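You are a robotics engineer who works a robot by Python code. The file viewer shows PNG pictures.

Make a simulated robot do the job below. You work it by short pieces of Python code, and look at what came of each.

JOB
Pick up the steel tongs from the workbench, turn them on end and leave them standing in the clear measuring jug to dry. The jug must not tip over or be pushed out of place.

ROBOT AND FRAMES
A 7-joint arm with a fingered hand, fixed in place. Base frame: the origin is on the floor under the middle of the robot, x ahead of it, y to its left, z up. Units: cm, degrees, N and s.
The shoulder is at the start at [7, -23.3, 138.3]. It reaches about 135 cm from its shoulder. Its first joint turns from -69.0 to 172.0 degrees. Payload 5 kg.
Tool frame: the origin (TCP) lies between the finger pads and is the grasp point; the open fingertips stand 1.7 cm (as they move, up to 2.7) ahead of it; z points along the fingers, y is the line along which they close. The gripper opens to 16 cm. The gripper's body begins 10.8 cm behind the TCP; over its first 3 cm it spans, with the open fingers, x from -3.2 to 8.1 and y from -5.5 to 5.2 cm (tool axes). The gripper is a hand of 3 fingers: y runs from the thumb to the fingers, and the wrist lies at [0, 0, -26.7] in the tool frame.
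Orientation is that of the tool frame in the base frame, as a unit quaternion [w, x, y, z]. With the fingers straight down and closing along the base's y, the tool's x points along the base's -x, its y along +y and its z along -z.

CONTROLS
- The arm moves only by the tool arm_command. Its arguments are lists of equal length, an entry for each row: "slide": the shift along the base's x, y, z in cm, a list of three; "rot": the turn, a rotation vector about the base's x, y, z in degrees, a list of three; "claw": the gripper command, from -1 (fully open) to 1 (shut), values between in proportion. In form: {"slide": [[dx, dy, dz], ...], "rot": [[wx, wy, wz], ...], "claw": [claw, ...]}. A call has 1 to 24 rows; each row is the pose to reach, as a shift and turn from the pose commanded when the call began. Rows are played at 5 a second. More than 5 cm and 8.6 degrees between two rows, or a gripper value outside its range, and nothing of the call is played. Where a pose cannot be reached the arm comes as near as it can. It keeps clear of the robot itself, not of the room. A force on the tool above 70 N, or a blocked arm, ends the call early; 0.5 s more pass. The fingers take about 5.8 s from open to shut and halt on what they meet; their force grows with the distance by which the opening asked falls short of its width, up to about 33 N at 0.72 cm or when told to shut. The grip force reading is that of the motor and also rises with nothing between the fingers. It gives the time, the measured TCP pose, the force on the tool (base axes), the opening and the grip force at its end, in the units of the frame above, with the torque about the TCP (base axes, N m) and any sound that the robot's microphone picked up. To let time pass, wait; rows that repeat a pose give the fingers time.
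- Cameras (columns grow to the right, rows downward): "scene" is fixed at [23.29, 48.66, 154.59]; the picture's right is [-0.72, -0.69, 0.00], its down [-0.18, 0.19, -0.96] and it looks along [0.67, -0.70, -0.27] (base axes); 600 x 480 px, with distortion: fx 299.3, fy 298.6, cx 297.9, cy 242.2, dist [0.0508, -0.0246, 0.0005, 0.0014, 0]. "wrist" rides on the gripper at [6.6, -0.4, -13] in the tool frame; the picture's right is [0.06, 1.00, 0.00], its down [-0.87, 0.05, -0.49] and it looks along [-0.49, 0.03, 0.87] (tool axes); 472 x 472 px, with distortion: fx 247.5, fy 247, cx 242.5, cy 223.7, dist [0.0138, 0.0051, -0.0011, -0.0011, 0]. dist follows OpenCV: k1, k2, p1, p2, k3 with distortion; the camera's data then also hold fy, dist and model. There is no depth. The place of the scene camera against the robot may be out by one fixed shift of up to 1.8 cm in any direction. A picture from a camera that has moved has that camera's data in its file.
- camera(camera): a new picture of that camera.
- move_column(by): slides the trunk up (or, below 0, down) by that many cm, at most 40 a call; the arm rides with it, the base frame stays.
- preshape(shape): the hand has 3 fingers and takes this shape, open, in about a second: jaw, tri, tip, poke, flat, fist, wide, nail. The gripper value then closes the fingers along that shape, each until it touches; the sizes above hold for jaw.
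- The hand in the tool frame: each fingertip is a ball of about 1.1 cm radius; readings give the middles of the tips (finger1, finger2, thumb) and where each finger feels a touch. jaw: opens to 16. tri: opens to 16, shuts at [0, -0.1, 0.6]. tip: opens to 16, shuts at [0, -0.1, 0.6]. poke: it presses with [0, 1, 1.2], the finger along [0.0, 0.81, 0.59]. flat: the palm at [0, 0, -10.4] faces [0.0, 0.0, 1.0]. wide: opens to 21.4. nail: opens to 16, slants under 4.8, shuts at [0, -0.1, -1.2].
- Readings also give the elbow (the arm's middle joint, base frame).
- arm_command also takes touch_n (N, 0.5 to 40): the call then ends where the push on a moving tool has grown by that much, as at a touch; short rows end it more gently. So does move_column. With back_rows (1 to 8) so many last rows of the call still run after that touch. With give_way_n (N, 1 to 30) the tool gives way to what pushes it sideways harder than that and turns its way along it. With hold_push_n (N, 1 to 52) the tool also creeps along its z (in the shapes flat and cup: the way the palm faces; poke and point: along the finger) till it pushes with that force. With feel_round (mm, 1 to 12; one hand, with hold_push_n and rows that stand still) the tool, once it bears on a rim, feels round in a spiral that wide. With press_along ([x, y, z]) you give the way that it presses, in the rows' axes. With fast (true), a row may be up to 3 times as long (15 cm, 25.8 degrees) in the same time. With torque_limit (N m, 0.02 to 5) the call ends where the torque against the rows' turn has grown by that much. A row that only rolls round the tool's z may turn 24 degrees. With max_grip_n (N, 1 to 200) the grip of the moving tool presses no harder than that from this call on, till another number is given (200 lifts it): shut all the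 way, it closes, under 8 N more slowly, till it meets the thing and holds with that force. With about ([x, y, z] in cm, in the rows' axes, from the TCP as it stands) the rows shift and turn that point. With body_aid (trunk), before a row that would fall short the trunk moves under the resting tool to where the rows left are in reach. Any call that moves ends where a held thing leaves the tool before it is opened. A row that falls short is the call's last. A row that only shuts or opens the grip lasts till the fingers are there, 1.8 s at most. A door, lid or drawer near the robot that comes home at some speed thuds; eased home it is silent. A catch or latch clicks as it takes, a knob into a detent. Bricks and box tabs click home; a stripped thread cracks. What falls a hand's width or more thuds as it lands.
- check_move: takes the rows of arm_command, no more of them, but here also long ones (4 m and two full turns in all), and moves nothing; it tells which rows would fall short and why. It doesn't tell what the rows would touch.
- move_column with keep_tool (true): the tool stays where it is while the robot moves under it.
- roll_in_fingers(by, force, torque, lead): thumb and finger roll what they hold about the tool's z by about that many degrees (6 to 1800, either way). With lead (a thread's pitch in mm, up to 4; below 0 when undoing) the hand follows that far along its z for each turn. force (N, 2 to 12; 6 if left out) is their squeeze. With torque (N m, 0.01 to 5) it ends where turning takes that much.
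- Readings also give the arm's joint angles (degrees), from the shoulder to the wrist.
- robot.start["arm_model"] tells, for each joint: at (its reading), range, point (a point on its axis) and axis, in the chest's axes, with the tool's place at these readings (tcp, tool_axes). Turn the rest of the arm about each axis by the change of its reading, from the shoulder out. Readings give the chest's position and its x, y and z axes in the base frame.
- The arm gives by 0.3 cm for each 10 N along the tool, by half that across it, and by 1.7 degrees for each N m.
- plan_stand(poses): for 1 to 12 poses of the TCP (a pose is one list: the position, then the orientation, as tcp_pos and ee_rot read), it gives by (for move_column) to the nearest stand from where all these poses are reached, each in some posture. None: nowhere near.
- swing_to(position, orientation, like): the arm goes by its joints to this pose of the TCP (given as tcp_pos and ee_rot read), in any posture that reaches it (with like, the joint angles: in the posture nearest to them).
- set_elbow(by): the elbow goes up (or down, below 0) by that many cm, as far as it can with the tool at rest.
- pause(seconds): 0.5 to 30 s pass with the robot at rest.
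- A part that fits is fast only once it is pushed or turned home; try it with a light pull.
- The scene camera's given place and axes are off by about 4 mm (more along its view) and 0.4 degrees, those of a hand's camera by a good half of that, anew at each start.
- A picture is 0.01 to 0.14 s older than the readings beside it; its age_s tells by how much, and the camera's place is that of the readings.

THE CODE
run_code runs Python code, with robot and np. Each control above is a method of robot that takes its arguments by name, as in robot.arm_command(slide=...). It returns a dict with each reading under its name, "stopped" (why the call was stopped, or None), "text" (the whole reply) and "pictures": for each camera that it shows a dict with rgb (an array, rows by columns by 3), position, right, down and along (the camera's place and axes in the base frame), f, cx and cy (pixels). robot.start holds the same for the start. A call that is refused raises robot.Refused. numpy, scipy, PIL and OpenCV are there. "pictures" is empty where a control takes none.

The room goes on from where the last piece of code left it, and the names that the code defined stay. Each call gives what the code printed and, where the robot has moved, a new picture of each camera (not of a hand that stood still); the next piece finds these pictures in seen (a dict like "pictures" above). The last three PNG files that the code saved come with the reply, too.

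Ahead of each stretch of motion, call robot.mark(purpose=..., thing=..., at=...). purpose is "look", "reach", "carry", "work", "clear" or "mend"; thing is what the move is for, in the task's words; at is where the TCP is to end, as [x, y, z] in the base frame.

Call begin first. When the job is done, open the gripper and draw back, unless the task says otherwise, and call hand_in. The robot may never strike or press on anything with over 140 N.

Request:
begin()

```text
The code runs in /workdir/runs/start0.
clock: 0.0
tcp_pos: [67.45, 16.33, 130.2]
ee_rot: [0.0, 0.0, 1.0, 0.002]
ft_force: [0.3, -1.0, -1.3]
wrist_torque: [-0.01, 0.0, -0.03]
width: 16.01
grip_force: 0.0
shape: jaw
fingertips: [[1.51, 8.99, 0.73], [-1.52, 9.06, 0.71], [0.01, -9.21, 0.43]]
joint angles: [121.5, 5.8, -97.1, 94.6, -83.7, 30.7, 88.6]
elbow: [55.02, -25.07, 167.49]
trunk travel left (down, up): [-77.3, 16.7]
chest position: [0.61, -0.1, 138.33]
chest axes: [[1.0, -0.0004, -0.0046], [0.0004, 1.0, 0.0014], [0.0046, -0.0014, 1.0]]
at 0 s; pictures: scene, wrist
```

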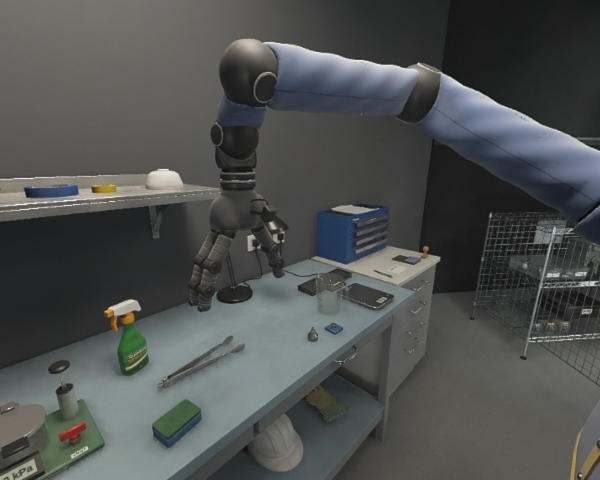

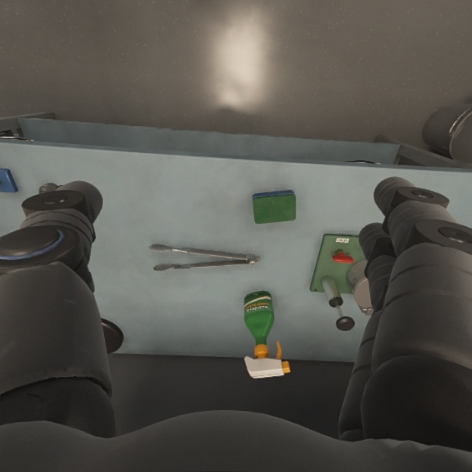

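```python
from PIL import Image
import cv2
s=robot.start
print(s.keys())
for k,p in s['pictures'].items():
    print(k,{a:b for a,b in p.items() if a!='rgb'})
print(s['arm_model'])
def crop(p,box,name,sc=4):
    im=Image.fromarray(np.asarray(p['rgb']).astype(np.uint8)).crop(box)
    im=im.resize((im.width*sc,im.height*sc),Image.BICUBIC); im.save(name)
P0=s['pictures']
crop(P0['scene'],(140,250,420,420),'a.png',4)
crop(P0['scene'],(290,250,400,350),'b.png',8)
crop(P0['wrist'],(130,220,280,300),'c.png',8)
```

```text
dict_keys(['stopped', 'text', 'clock', 'tcp_pos', 'ee_rot', 'ft_force', 'wrist_torque', 'width', 'grip_force', 'shape', 'fingertips', 'joint angles', 'elbow', 'trunk travel left (down, up)', 'chest position', 'chest axes', 'pictures', 'arm_model'])
scene {'position': array([ 23.29,  48.66, 154.59]), 'right': array([-0.7222, -0.6917,  0.    ]), 'down': array([-0.1838,  0.1919, -0.964 ]), 'along': array([ 0.6668, -0.6962, -0.2658]), 'f': 299.3, 'cx': 297.9, 'cy': 242.2, 'fy': 298.6, 'dist': array([ 0.0508, -0.0246,  0.0005,  0.0014,  0.    ]), 'model': 'radial', 'age_s': 0.033}
wrist {'position': array([ 60.79,  15.87, 143.32]), 'right': array([-0.0603,  0.9982,  0.0011]), 'down': array([0.8694, 0.0519, 0.4914]), 'along': array([ 0.4904,  0.0306, -0.8709]), 'f': 247.5, 'cx': 242.5, 'cy': 223.7, 'fy': 247.0, 'dist': array([ 0.0138,  0.0051, -0.0011, -0.0011,  0.    ]), 'model': 'radial', 'age_s': 0.043}
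{'at': [121.51, 5.82, -97.1, 94.63, -83.69, 30.71, 88.58], 'range': [[-66.0, 170.0], [-23.0, 147.0], [-147.0, 147.0], [2.0, 144.0], [-84.0, 84.0], [-115.0, 115.0], [-172.0, 172.0]], 'point': [[6.36, -14.34, 0.1], [6.36, -23.13, 0.12], [20.61, -24.83, 8.94], [54.42, -25.07, 29.34], [61.12, 16.93, 27.25], [66.0, 16.8, 19.19], [66.05, 16.79, 13.69]], 'axis': [[0.0, -1.0, 0.0014], [0.5266, -0.0012, -0.8501], [0.8457, -0.1008, 0.524], [-0.5119, 0.1241, 0.85], [0.8551, -0.0208, 0.518], [0.0252, 0.9997, -0.0015], [0.0084, -0.0017, -1.0]], 'slides': [False, False, False, False, False, False, False], 'tcp': [66.22, 16.75, -7.49], 'tool_axes': [[-1.0, 0.0004, -0.0084], [0.0004, 1.0, -0.0017], [0.0084, -0.0017, -1.0]]}
at 0 s; pictures: a.png, b.png, c.png
```

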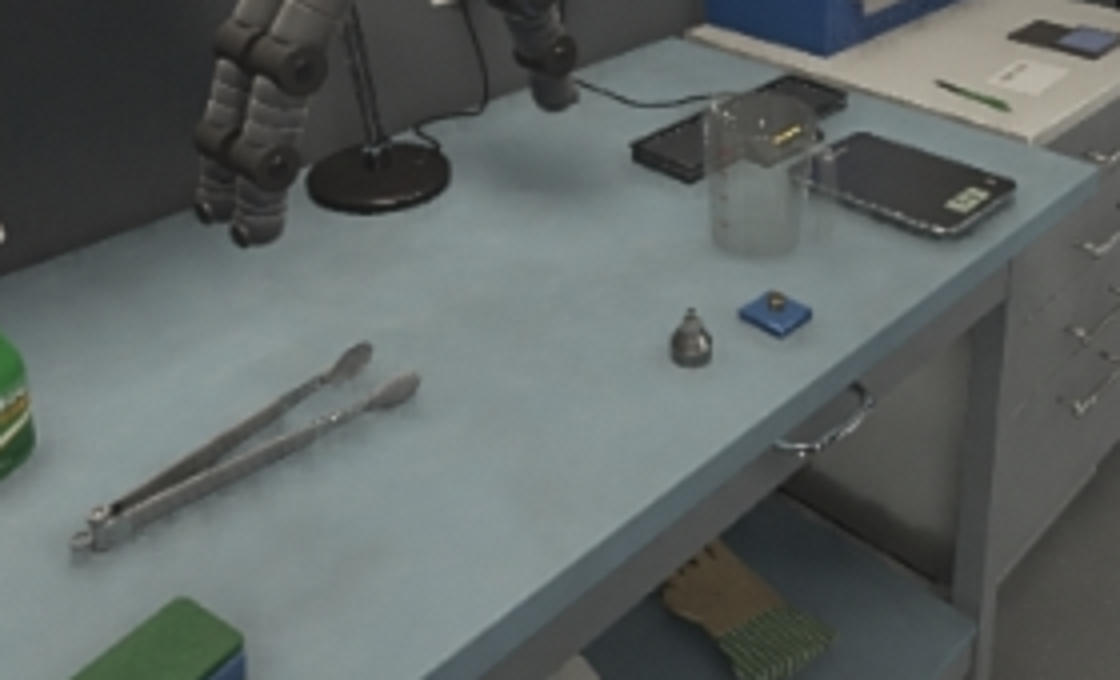

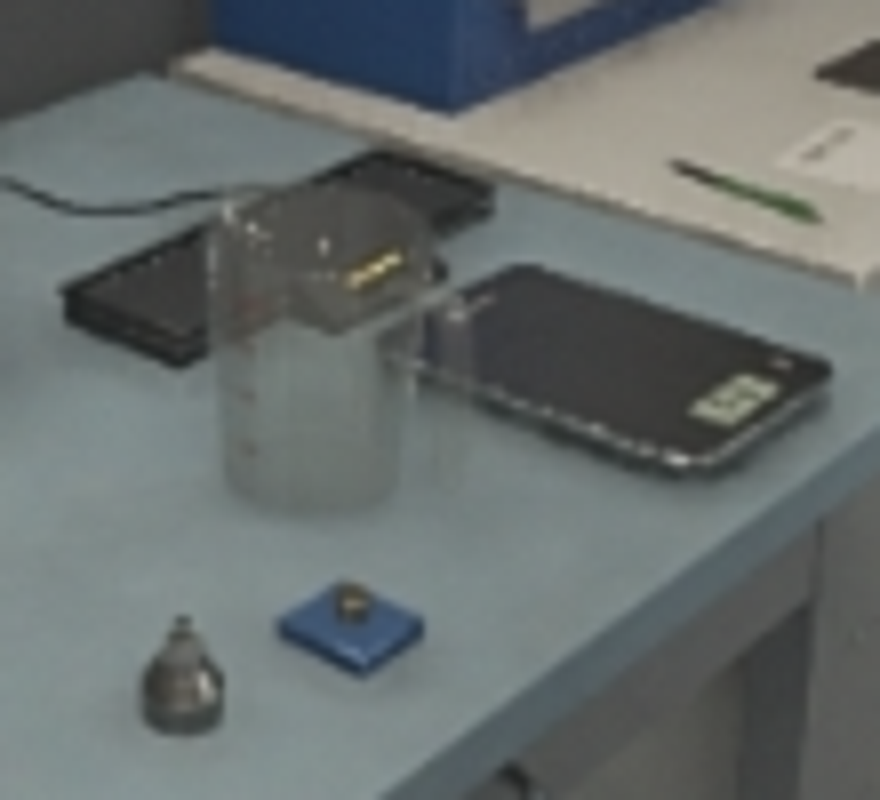

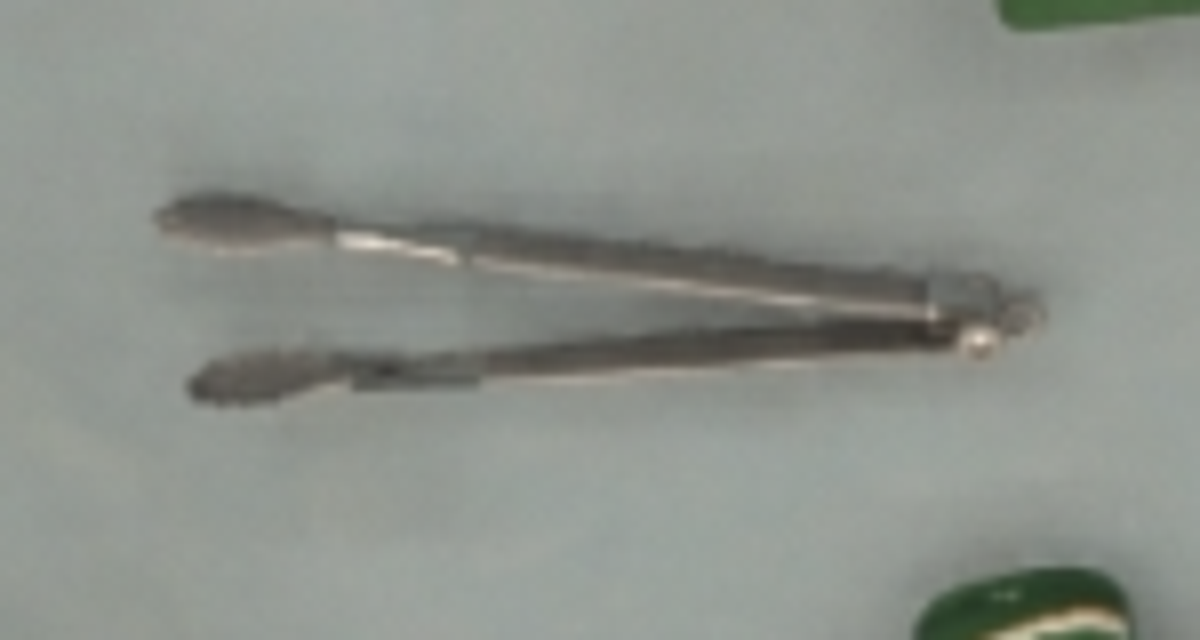

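```python
def ray(p,u,v):
    K=np.array([[p['f'],0,p['cx']],[0,p['fy'],p['cy']],[0,0,1]])
    x,y=cv2.undistortPoints(np.array([[[u,v]]],float),K,np.array(p['dist']))[0,0]
    d=x*np.array(p['right'])+y*np.array(p['down'])+np.array(p['along'])
    return np.array(p['position'],float),d/np.linalg.norm(d)
def tri(*rs):
    A=np.zeros((3,3));b=np.zeros(3)
    for o,d in rs:
        M=np.eye(3)-np.outer(d,d);A+=M;b+=M@o
    X=np.linalg.solve(A,b)
    return X,[round(float(np.linalg.norm(np.cross(X-o,d))),2) for o,d in rs]
def onz(p,u,v,z):
    o,d=ray(p,u,v);return o+d*(z-o[2])/d[2]
def proj(p,X):
    X=np.atleast_2d(X)-np.array(p['position'])
    R=np.array([p['right'],p['down'],p['along']])
    K=np.array([[p['f'],0,p['cx']],[0,p['fy'],p['cy']],[0,0,1]])
    return cv2.projectPoints((X@R.T).astype(float),np.zeros(3),np.zeros(3),K,np.array(p['dist']))[0][:,0]
np.set_printoptions(precision=2,suppress=True)
S,W=P0['scene'],P0['wrist']
sa=lambda u,v:(140+u/4-.5,250+v/4-.5)
sb=lambda u,v:(290+u/8-.5,250+v/8-.5)
wc=lambda u,v:(130+u/8-.5,220+v/8-.5)
for n,a,b in [('neartip',sa(420,379),wc(155,220)),('fartip',sa(373,347),wc(188,390)),('pin',sa(98,514),wc(980,343)),('ring',sa(80,543),wc(1025,315)),('nearneck',sa(368,404),wc(335,235)),('farneck',sa(328,375),wc(350,373))]:
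    print(n,*tri(ray(S,*a),ray(W,*b)))
crop(S,(140,390,220,460),'a.png',10)
crop(W,(235,175,315,235),'b.png',10)
crop(W,(0,130,100,220),'c.png',8)
```

```text
neartip [96.97 -3.7  94.25] [1.03, 1.03]
fartip [103.53  -3.5   94.35] [1.05, 1.05]
pin [101.31  21.43  93.23] [1.1, 1.1]
ring [101.13  22.93  91.85] [1.08, 1.08]
nearneck [97.09  1.53 94.38] [0.91, 0.91]
farneck [102.5    1.66  94.49] [1.07, 1.07]
at 0 s; pictures: a.png, b.png, c.png
```

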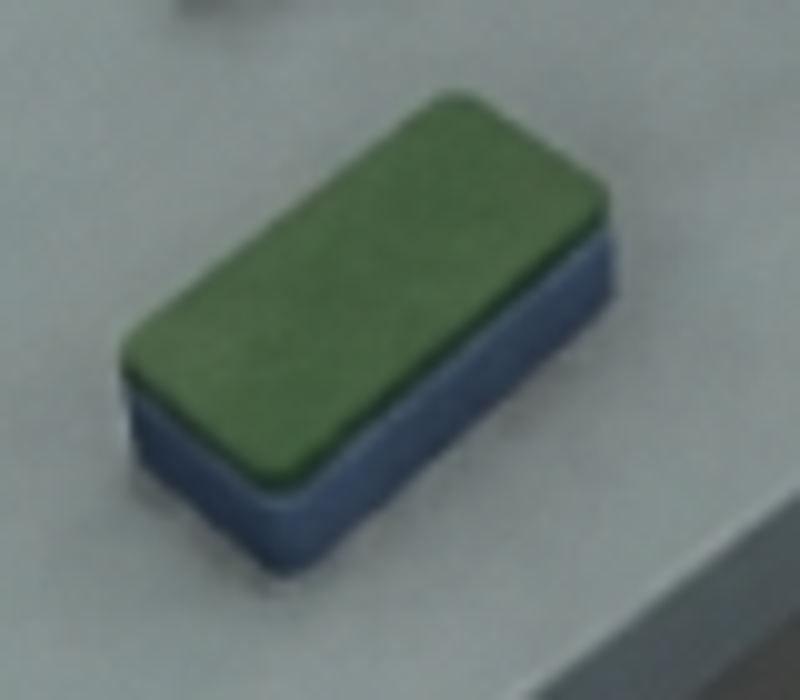

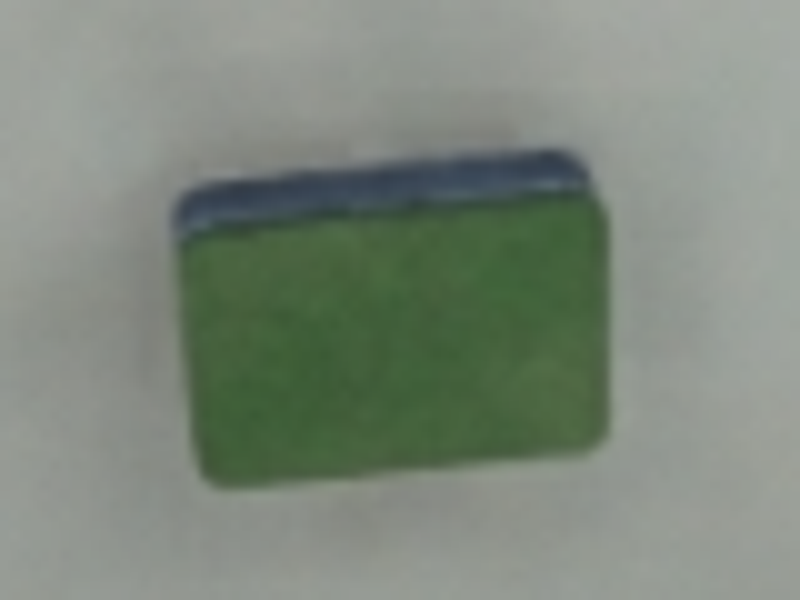

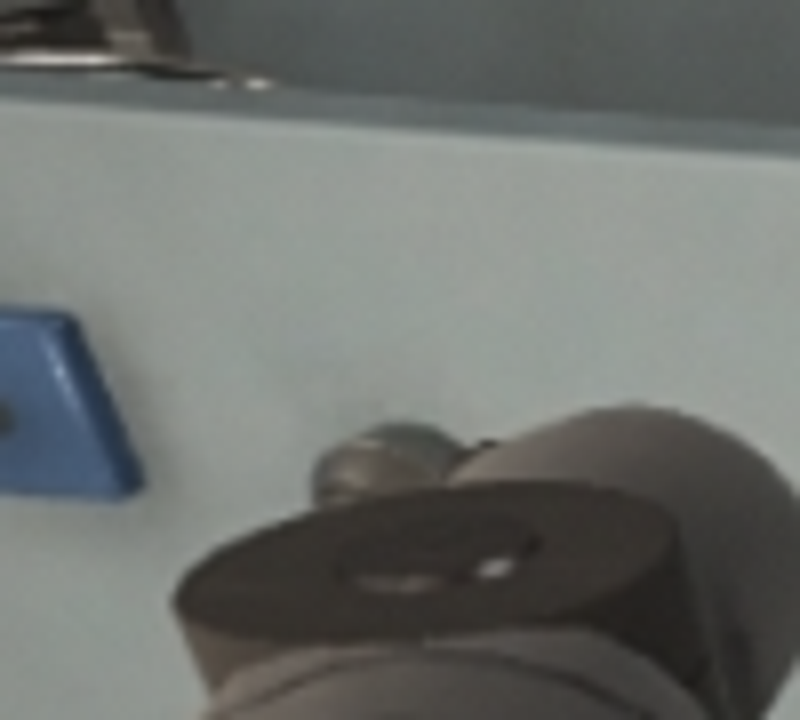

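```python
from scipy.spatial.transform import Rotation as Rot
from PIL import ImageDraw
def Rq(q): return Rot.from_quat([q[1],q[2],q[3],q[0]])
def qR(R):
    q=R.as_quat(); return [q[3],q[0],q[1],q[2]]
def tipsW(r): return np.array(r['tcp_pos'])+Rq(r['ee_rot']).apply(np.array(r['fingertips']))
def over(p,box,name,sc,pts=(),lines=(),circ=()):
    im=Image.fromarray(np.asarray(p['rgb']).astype(np.uint8)).crop(box)
    im=im.resize((im.width*sc,im.height*sc),Image.BICUBIC);d=ImageDraw.Draw(im)
    f=lambda X:(proj(p,X)+.5-np.array(box[:2]))*sc
    for X in pts:
        u,v=f(X)[0]; d.ellipse([u-2,v-2,u+2,v+2],fill='red')
    for L in lines:
        d.line([tuple(a) for a in f(L)],fill='yellow',width=1)
    for X,r in circ:
        u,v=f(X)[0]; rr=r*p['f']/((X-p['position'])@p['along'])*sc
        d.ellipse([u-rr,v-rr,u+rr,v+rr],outline='red')
    im.save(name)
T=tipsW(s);print(T)
over(S,(175,220,305,325),'a.png',8,pts=T,circ=[(t,1.1) for t in T])
over(W,(0,130,472,300),'b.png',3,pts=T,circ=[(t,1.1) for t in T])
for z in (91,92,93):
    print(z,onz(S,*sb(310,485),z),onz(S,*sb(222,480),z),onz(S,*sb(400,480),z),onz(S,*sb(310,518),z))
```

```text
[[ 65.94  25.32 129.51]
 [ 68.97  25.39 129.53]
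 [ 67.44   7.12 129.73]]
91 [ 95.8  -46.21  91.  ] [ 99.62 -43.31  91.  ] [ 92.61 -50.1   91.  ] [ 93.56 -43.36  91.  ]
92 [ 94.66 -44.72  92.  ] [ 98.42 -41.86  92.  ] [ 91.52 -48.54  92.  ] [ 92.46 -41.91  92.  ]
93 [ 93.52 -43.23  93.  ] [ 97.22 -40.41  93.  ] [ 90.43 -46.99  93.  ] [ 91.35 -40.46  93.  ]
at 0 s; pictures: a.png, b.png
```

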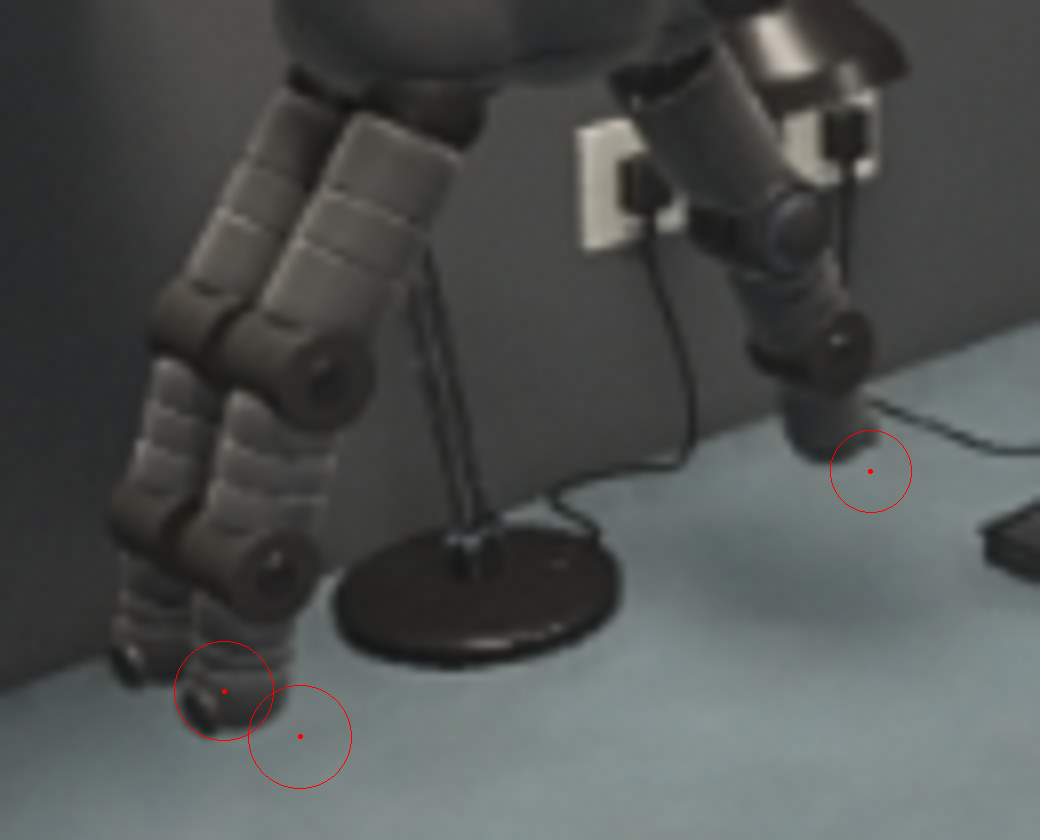

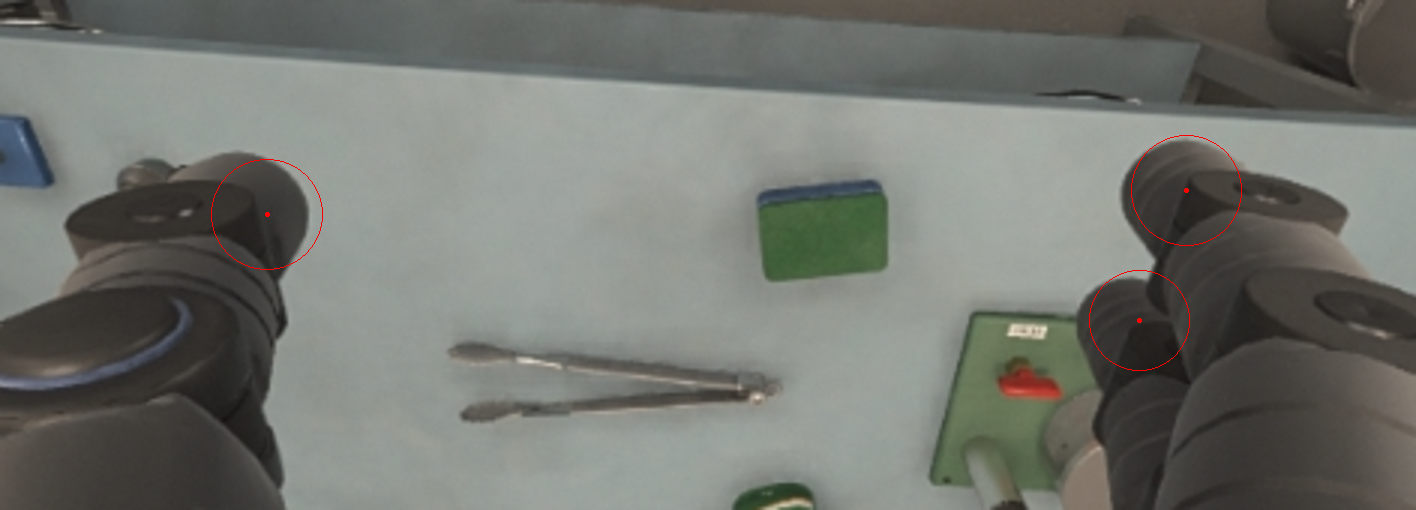

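```python
from scipy.optimize import least_squares
def adj(p,dp,dr):
    q=dict(p);R=Rot.from_rotvec(np.radians(dr))
    q['position']=np.array(p['position'])+dp
    for k in('right','down','along'): q[k]=R.apply(np.array(p[k]))
    return q
sf=lambda u,v:(175+u/8-.5,220+v/8-.5)
ss=lambda u,v:(140+u/10-.5,390+v/10-.5)
ws=lambda u,v:(235+u/10-.5,175+v/10-.5)
tipobs=[sf(236,682),sf(162,640),sf(825,422)]
pairs=[('neartip',sa(420,379),wc(155,220)),('fartip',sa(373,347),wc(188,390)),('pin',sa(98,514),wc(980,343)),('ring',sa(80,543),wc(1025,315)),
('sp1',ss(455,85),ws(202,492)),('sp2',ss(615,195),ws(180,243)),('sp3',ss(280,487),ws(607,193)),('sp4',ss(115,355),ws(610,452)),('blue',sb(278,620),(138/8-.5,130+495/8-.5))]
def res(x):
    Sx=adj(S,x[:3],x[3:6]);r=[]
    r+=list((proj(Sx,T)-np.array(tipobs)).ravel()/1.0)
    for n,a,b in pairs:
        o1,d1=ray(Sx,*a);o2,d2=ray(W,*b);nn=np.cross(d1,d2);r.append((o1-o2)@nn/np.linalg.norm(nn)/0.4)
    return np.r_[r,x[:3]/1.1,x[3:6]/0.25]
f=least_squares(res,np.zeros(6),diff_step=None,x_scale=1,jac='3-point');print(f.x,f.fun)
SC=f.x;S2=adj(S,SC[:3],SC[3:])
for n,a,b in pairs: print(n,*tri(ray(S2,*a),ray(W,*b)))
for z in (88,90,92):
    print(z,onz(S2,*sb(310,485),z),onz(S2,*sb(222,480),z),onz(S2,*sb(400,480),z),onz(S2,*sb(310,518),z))
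```

```text
[-0.68 -0.74 -1.17 -0.01  0.22 -0.22] [-0.04 -0.07 -0.13 -0.35 -0.35  0.44  0.85  0.56  0.46  0.35  0.14  0.14
 -0.26 -0.57 -0.23 -0.61 -0.67 -1.07 -0.03  0.88 -0.87]
neartip [98.48 -5.53 91.24] [0.17, 0.17]
fartip [105.09  -5.2   91.58] [0.11, 0.11]
pin [101.13  20.9   92.13] [0.09, 0.09]
ring [100.93  22.41  90.77] [0.07, 0.07]
sp1 [89.21 20.54 92.59] [0.03, 0.03]
sp2 [82.86 19.51 92.63] [0.03, 0.03]
sp3 [81.06 28.75 92.59] [0.05, 0.05]
sp4 [87.51 29.88 92.48] [0.11, 0.11]
blue [ 84.38 -31.59  92.41] [0.05, 0.05]
88 [ 96.28 -49.57  88.  ] [100.19 -46.58  88.  ] [ 93.01 -53.55  88.  ] [ 94.   -46.64  88.  ]
90 [ 94.03 -46.59  90.  ] [ 97.81 -43.69  90.  ] [ 90.86 -50.45  90.  ] [ 91.82 -43.75  90.  ]
92 [ 91.78 -43.6   92.  ] [ 95.44 -40.8   92.  ] [ 88.71 -47.35  92.  ] [ 89.64 -40.86  92.  ]
at 0 s; pictures: none, as the robot has not moved
```

```python
print('back edge',onz(W,150,354,90),onz(W,330,361,90),'front',onz(W,100,152,90),onz(W,400,169,90))
print('spray',*tri(ray(S2,106,312),ray(W,289,368)),onz(S2,135,367,90))
def onx(p,u,v,x):
    o,d=ray(p,u,v);return o+d*(x-o[0])/d[0]
xw=onz(W,240,357,90)[0]
print('bracket',onx(S2,156,237,xw),onx(S2,153,207,xw))
print('lamp base',onz(S2,235,295,91))
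crop(S,(0,150,320,310),'a.png',4)
def Raxes(x,z):
    x=np.array(x,float);z=np.array(z,float);x/=np.linalg.norm(x);z-=x*(x@z);z/=np.linalg.norm(z)
    return Rot.from_matrix(np.c_[x,np.cross(z,x),z])
R0=Rq(s['ee_rot']);p0=np.array(s['tcp_pos'])
Rg=Raxes([-0.03,1,0],[0,0,-1])
def Rplace(yaw,al):
    a=np.radians(al)
    return Rot.from_euler('z',yaw,degrees=True)*Raxes([np.sin(a),0,np.cos(a)],[np.cos(a),0,-np.sin(a)])
def chk(poses,p0,R0):
    return robot.check_move(slide=[list(map(float,np.array(p)-p0)) for p,R in poses],rot=[list(map(float,np.degrees((R*R0.inv()).as_rotvec()))) for p,R in poses],claw=[0]*len(poses))
for yaw in (0,30,60,90):
    r=chk([([101,14,108],Rg),([101,14,92],Rg),([101,14,108],Rg),([94,-47,130],Rplace(yaw,10)),([94,-47,110],Rplace(yaw,20))],p0,R0)
    print(yaw,r['text'])
```

```text
back edge [145.01 -11.29  90.  ] [145.47  52.49  90.  ] front [ 75.26 -13.29  90.  ] [75.04 51.35 90.  ]
spray [114.1   29.29 111.7 ] [0.01, 0.01] [115.51  24.05  90.  ]
bracket [145.1    1.94 122.67] [145.1    1.59 134.79]
lamp base [133.92 -26.14  91.  ]
0 every row is in reach
fingertips at the last pose, as now bent (base frame): [[95.0, -55.8, 111.2], [94.0, -55.8, 108.4], [94.3, -37.6, 109.9]]
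30 every row is in reach
fingertips at the last pose, as now bent (base frame): [[99.4, -54.0, 111.2], [98.5, -54.5, 108.4], [89.6, -38.6, 109.9]]
60 every row is in reach
fingertips at the last pose, as now bent (base frame): [[102.2, -50.3, 111.2], [101.7, -51.2, 108.4], [86.1, -41.8, 109.9]]
90 every row is in reach
fingertips at the last pose, as now bent (base frame): [[102.8, -45.6, 111.2], [102.8, -46.6, 108.4], [84.6, -46.4, 109.9]]
at 0 s; pictures: scene, wrist, a.png
```

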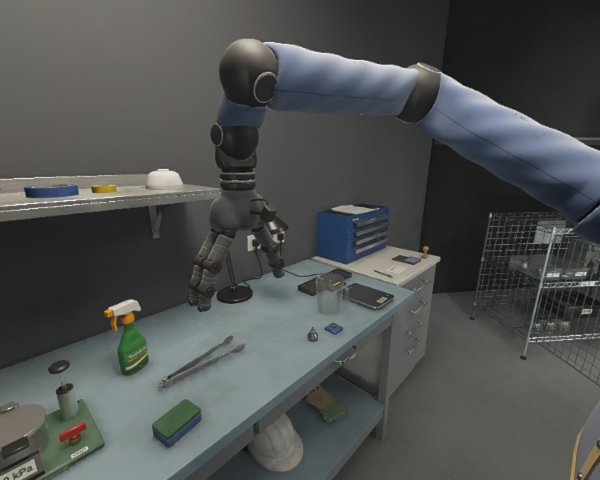

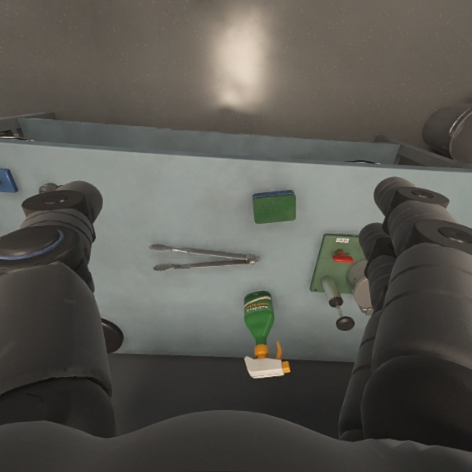

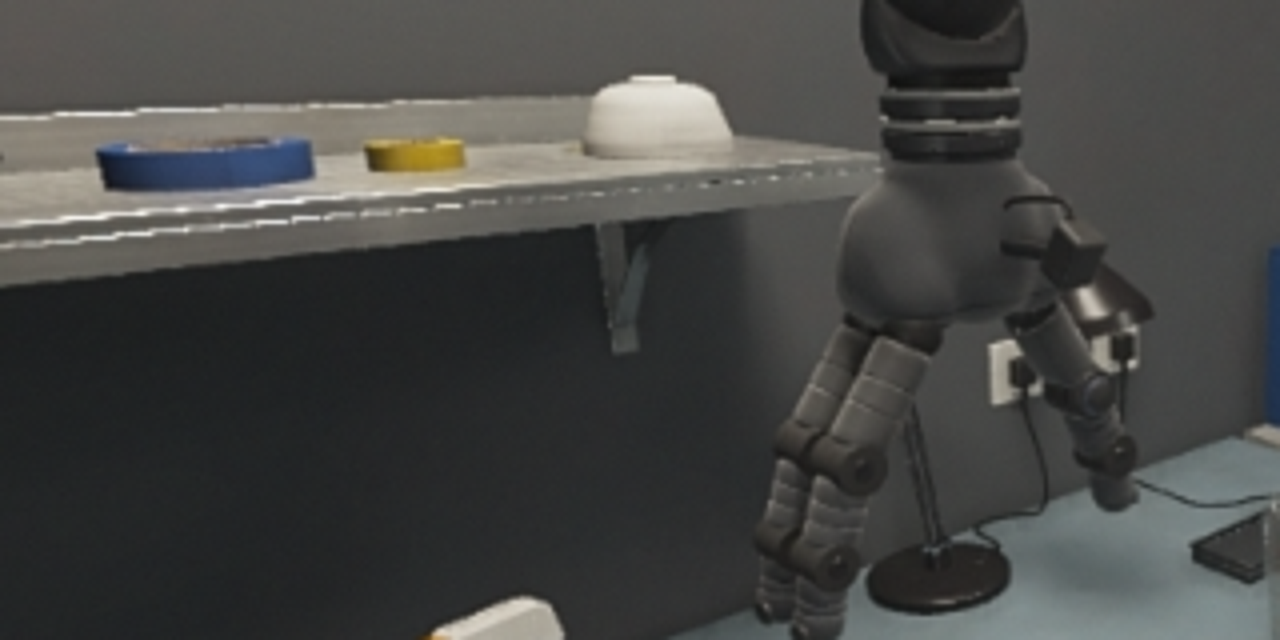

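```python
for z in(134,136):print('shelf',onz(S2,0,221,z),onz(S2,205,200,z))
def circle(c,r,n=48):
    t=np.linspace(0,2*np.pi,n);return np.array(c)+r*np.c_[np.cos(t),np.sin(t),0*t]
J=np.array([94.3,-46.9])
over(S2,(305,265,360,325),'a.png',16,lines=[circle([*J,90],4.8),circle([*J,104.5],5.5)])
im=np.asarray(S['rgb'])[265:325,305:360].astype(float)
im=np.clip((im-50)*2.2,0,255).astype(np.uint8)
Image.fromarray(im).resize((880,960),Image.LANCZOS).save('b.png')
```

```text
shelf [154.32  44.   134.  ] [155.42 -26.64 134.  ]
shelf [140.75  44.4  136.  ] [141.74 -18.96 136.  ]
at 0 s; pictures: a.png, b.png
```

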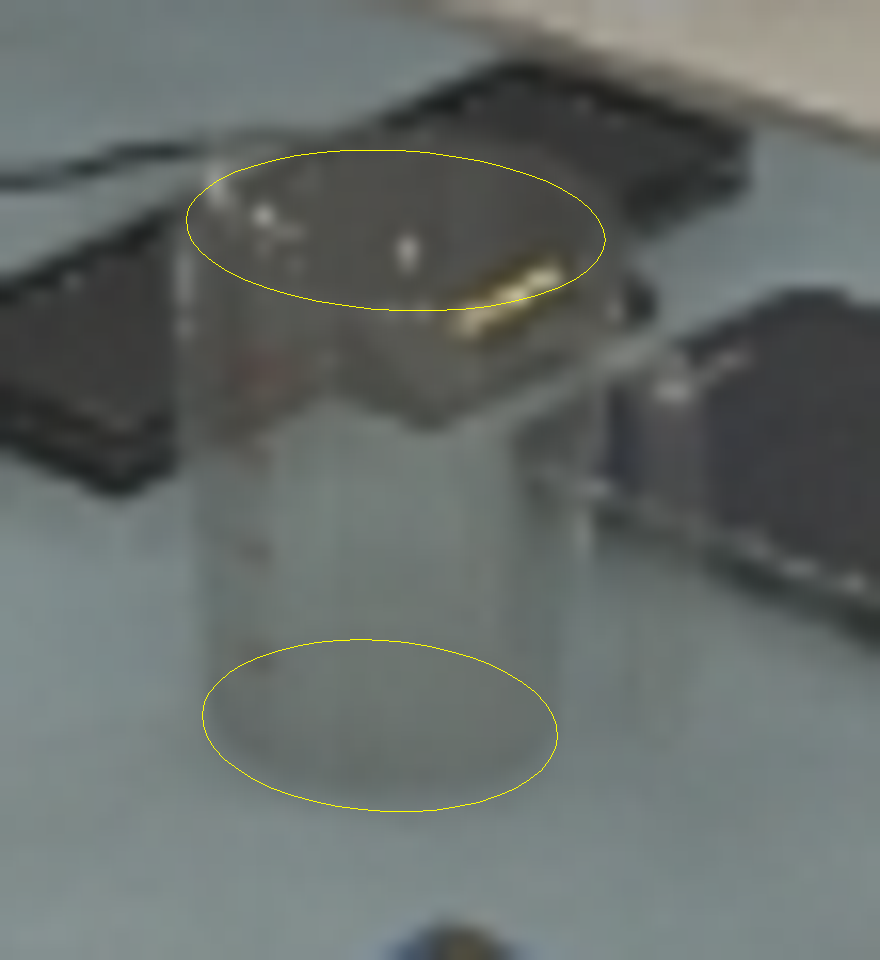

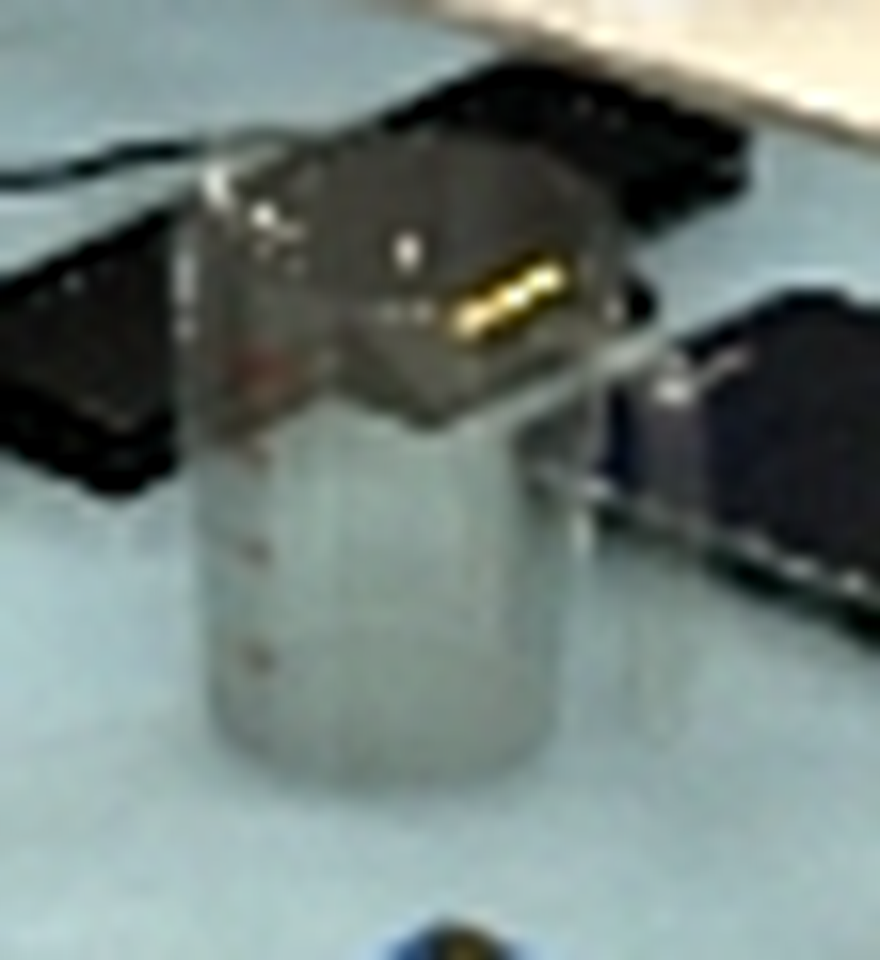

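```python
from scipy.interpolate import CubicSpline
cur={'p':np.array(s['tcp_pos']),'R':Rq(s['ee_rot'])}
def rows(poses,claw):
    p0,R0=cur['p'],cur['R']
    cl=[float(claw)]*len(poses) if np.isscalar(claw) else [float(c) for c in claw]
    return dict(slide=[list(map(float,np.array(p)-p0)) for p,R in poses],rot=[list(map(float,np.degrees((R*R0.inv()).as_rotvec()))) for p,R in poses],claw=cl)
def go(poses,claw,**k):
    r=robot.arm_command(**rows(poses,claw),**k)
    if r['stopped']: cur['p'],cur['R']=np.array(r['tcp_pos']),Rq(r['ee_rot'])
    else: cur['p'],cur['R']=np.array(poses[-1][0],float),poses[-1][1]
    print(r['text']);return r
def ease(n,a=0.25):
    t=np.linspace(0,1,401);v=np.minimum(1,np.minimum(t,1-t)/a+0.15);c=np.r_[0,np.cumsum((v[1:]+v[:-1])/2)];c/=c[-1]
    return np.interp(np.arange(1,n+1)/n,t,c)
def slerp(Ra,Rb,t): return Rot.from_rotvec((Rb*Ra.inv()).as_rotvec()*t)*Ra
def bez(P,t):
    P=[np.array(p,float) for p in P]
    while len(P)>1:P=[a*(1-t)+b*t for a,b in zip(P,P[1:])]
    return P[0]
def path(P,Rb,n): return [(bez([cur['p']]+list(P),t),slerp(cur['R'],Rb,t)) for t in ease(n)]
def steps(poses):
    q=[(cur['p'],cur['R'])]+poses
    return max(np.linalg.norm(b[0]-a[0]) for a,b in zip(q,q[1:])),max(np.degrees((b[1]*a[1].inv()).magnitude()) for a,b in zip(q,q[1:]))
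ps=path([[95,16,122],[101,16,102]],Rg,17);print(steps(ps))
c=robot.check_move(**rows(ps,0.1));print(c['text'])
if 'every row' in c['text']:
    robot.mark(purpose='reach',thing='steel tongs',at=[101,16,102])
    r1=go(ps,0.1)
```

```text
(np.float64(3.6383643214976487), np.float64(6.337820480754255))
every row is in reach
fingertips at the last pose, as now bent (base frame): [[109.8, 18.0, 101.3], [109.9, 15.0, 101.3], [91.6, 15.9, 101.6]]
clock: 4.0
tcp_pos: [101.0, 16.4, 102.06]
ee_rot: [-0.004, 0.695, 0.719, -0.001]
ft_force: [0.4, -0.4, -0.6]
wrist_torque: [0.0, 0.02, 0.0]
width: 7.15
grip_force: 0.0
shape: jaw
fingertips: [[1.43, 4.74, 0.7], [-1.61, 4.69, 0.64], [0.05, -4.7, 0.51]]
joint angles: [99.3, -19.5, -144.1, 29.6, -62.1, 53.0, 146.9]
elbow: [59.08, -2.56, 143.83]
joints allow a turn about the tool's z of: [0.0, 0.0]
trunk travel left (down, up): [-77.3, 16.7]
chest position: [0.74, 0.03, 138.36]
chest axes: [[1.0, 0.0002, -0.0058], [-0.0002, 1.0, 0.0004], [0.0058, -0.0004, 1.0]]
at 4 s; pictures: scene, wrist
```

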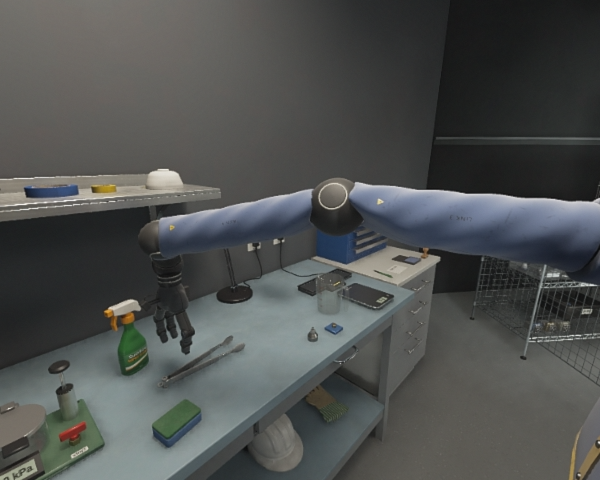

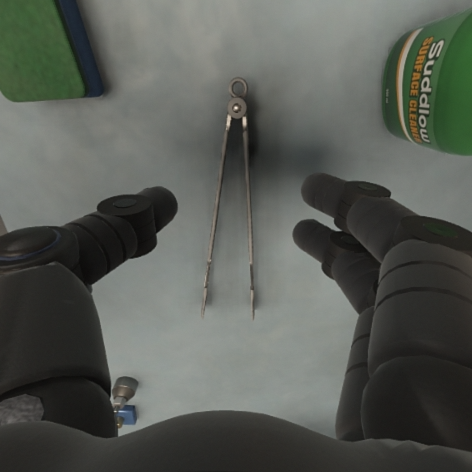

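```python
W1=seen['wrist'];S1=adj(seen['scene'],SC[:3],SC[3:])
print({a:b for a,b in W1.items() if a!='rgb'})
crop(W1,(190,65,290,185),'a.png',8)
crop(W1,(180,210,280,330),'b.png',8)
T1=tipsW(r1)
over(S1,(140,315,260,400),'c.png',9,circ=[(t,1.1) for t in T1])
```

```text
{'position': array([100.48,  23.02, 115.11]), 'right': array([ 1. ,  0.1, -0. ]), 'down': array([ 0.09, -0.87,  0.49]), 'along': array([ 0.04, -0.49, -0.87]), 'f': 247.5, 'cx': 242.5, 'cy': 223.7, 'fy': 247.0, 'dist': array([ 0.01,  0.01, -0.  , -0.  ,  0.  ]), 'model': 'radial', 'age_s': 0.029}
at 4 s; pictures: a.png, b.png, c.png
```

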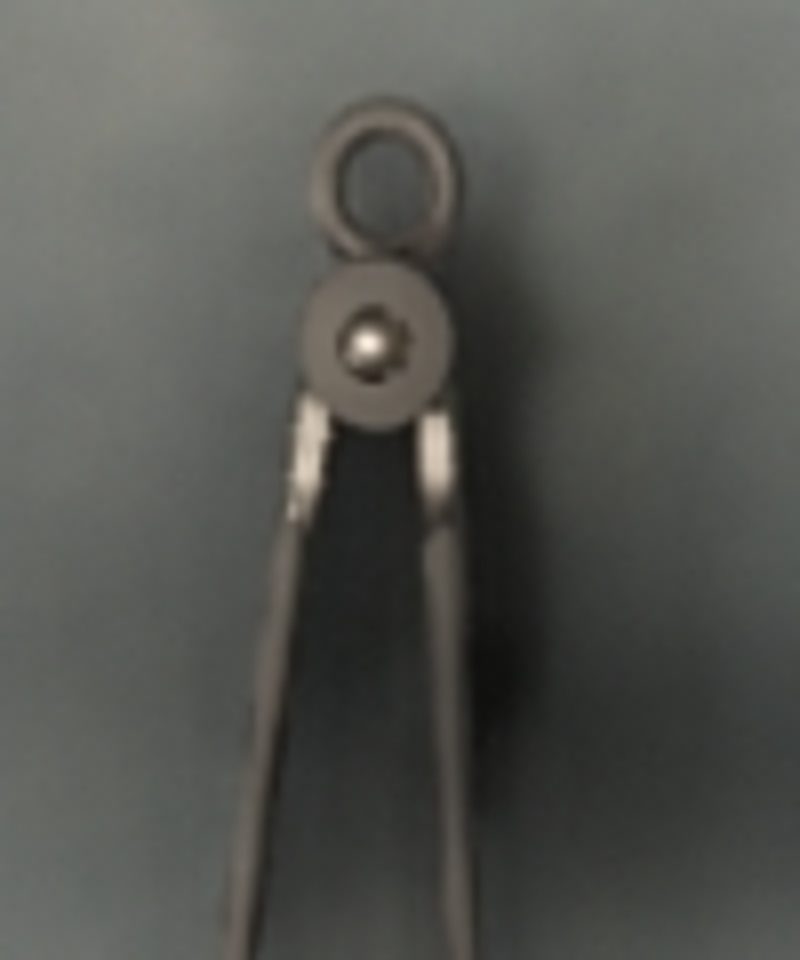

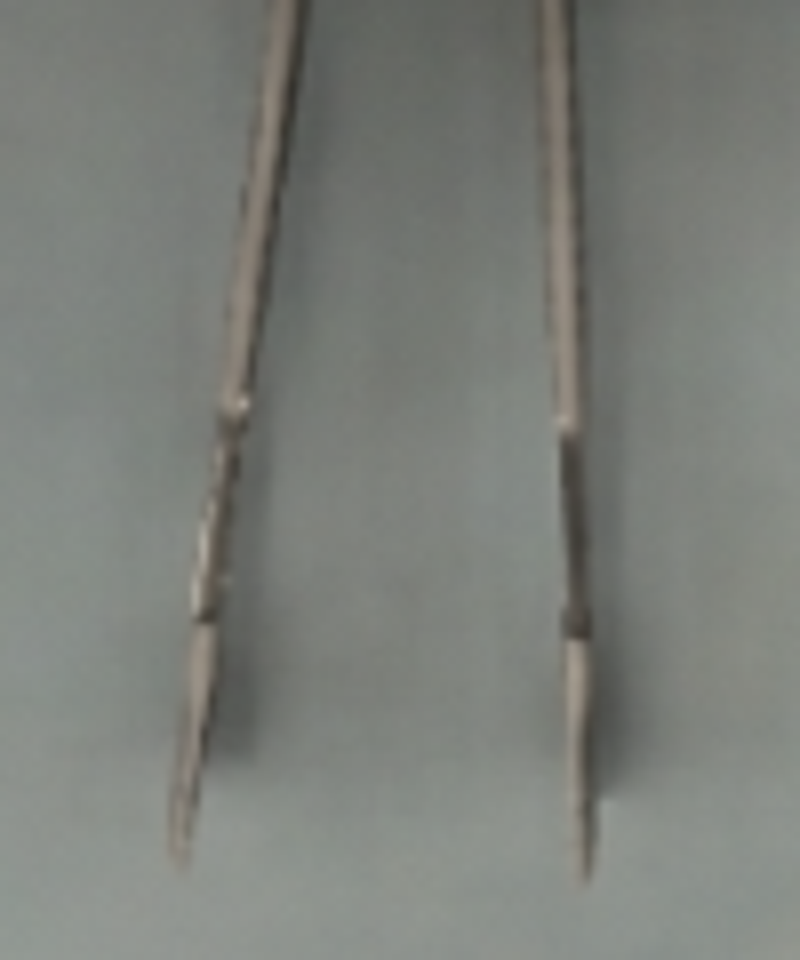

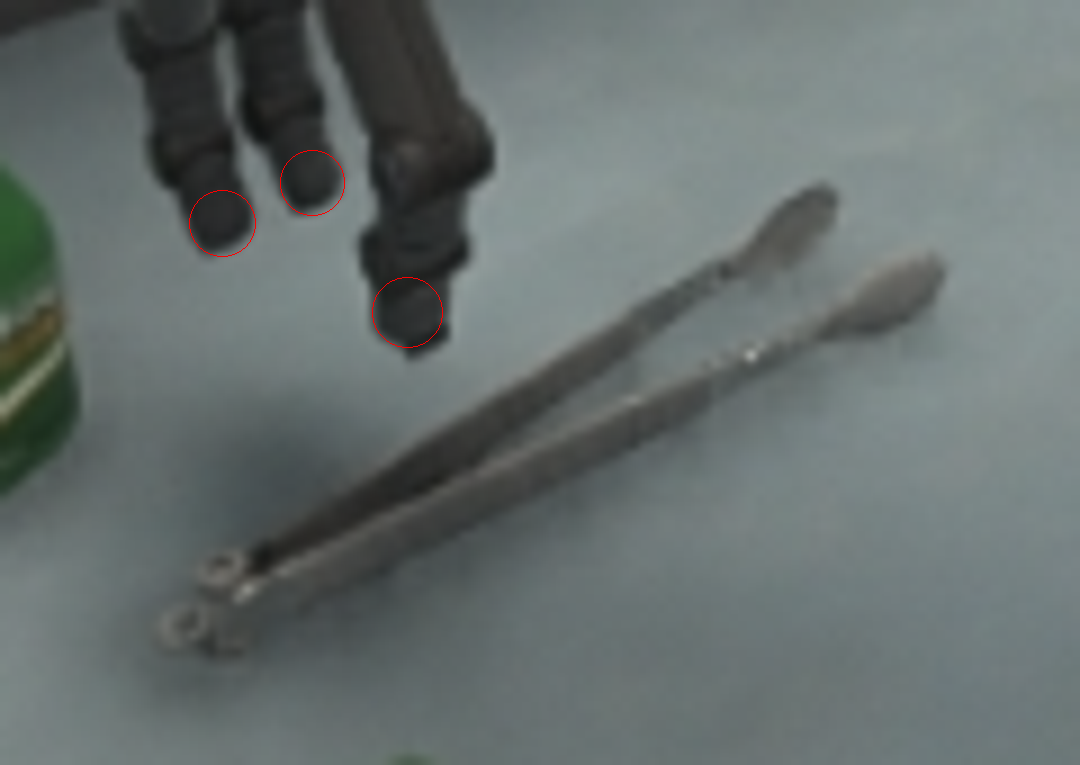

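```python
def cc(box,sc): return lambda u,v:(box[0]+u/sc-.5,box[1]+v/sc-.5)
a1=cc((190,65),8);b1=cc((180,210),8);c1=cc((140,315),9)
obs={'pin':[(S2,c1(222,566)),(W,wc(980,343)),(W1,a1(376,345))],
'ring':[(S2,c1(185,626)),(W,wc(1020,315)),(W1,a1(386,180))],
'neartip':[(S2,c1(944,264)),(W,wc(155,220)),(W1,b1(179,868))],
'fartip':[(S2,c1(836,192)),(W,wc(188,390)),(W1,b1(586,882))],
'nearsh':[(W,wc(465,262)),(W1,b1(235,408))],
'farsh':[(W,wc(482,385)),(W1,b1(568,428))]}
for n,o in obs.items():
    print(n,*tri(*[ray(p,*u) for p,u in o]),'| wrist only',*tri(*[ray(p,*u) for p,u in o[-2:]]))
over(W1,(120,150,360,280),'a.png',5,circ=[(t,1.1) for t in T1])
crop(W1,(95,365,155,435),'b.png',10)
crop(W1,(0,0,120,110),'c.png',7)
```

```text
pin [100.16  21.12  93.13] [0.11, 0.39, 0.3] | wrist only [100.12  21.07  93.18] [0.34, 0.34]
ring [100.08  22.49  91.76] [0.07, 0.41, 0.35] | wrist only [100.06  22.46  91.74] [0.38, 0.38]
neartip [97.63 -4.96 92.16] [0.22, 0.29, 0.16] | wrist only [97.6  -5.17 92.03] [0.18, 0.18]
fartip [104.53  -4.8   92.11] [0.21, 0.24, 0.21] | wrist only [104.56  -5.03  91.85] [0.17, 0.17]
nearsh [98.35  4.63 92.23] [0.4, 0.4] | wrist only [98.35  4.63 92.23] [0.4, 0.4]
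farsh [103.19   4.93  92.39] [0.35, 0.35] | wrist only [103.19   4.93  92.39] [0.35, 0.35]
at 4 s; pictures: a.png, b.png, c.png
```

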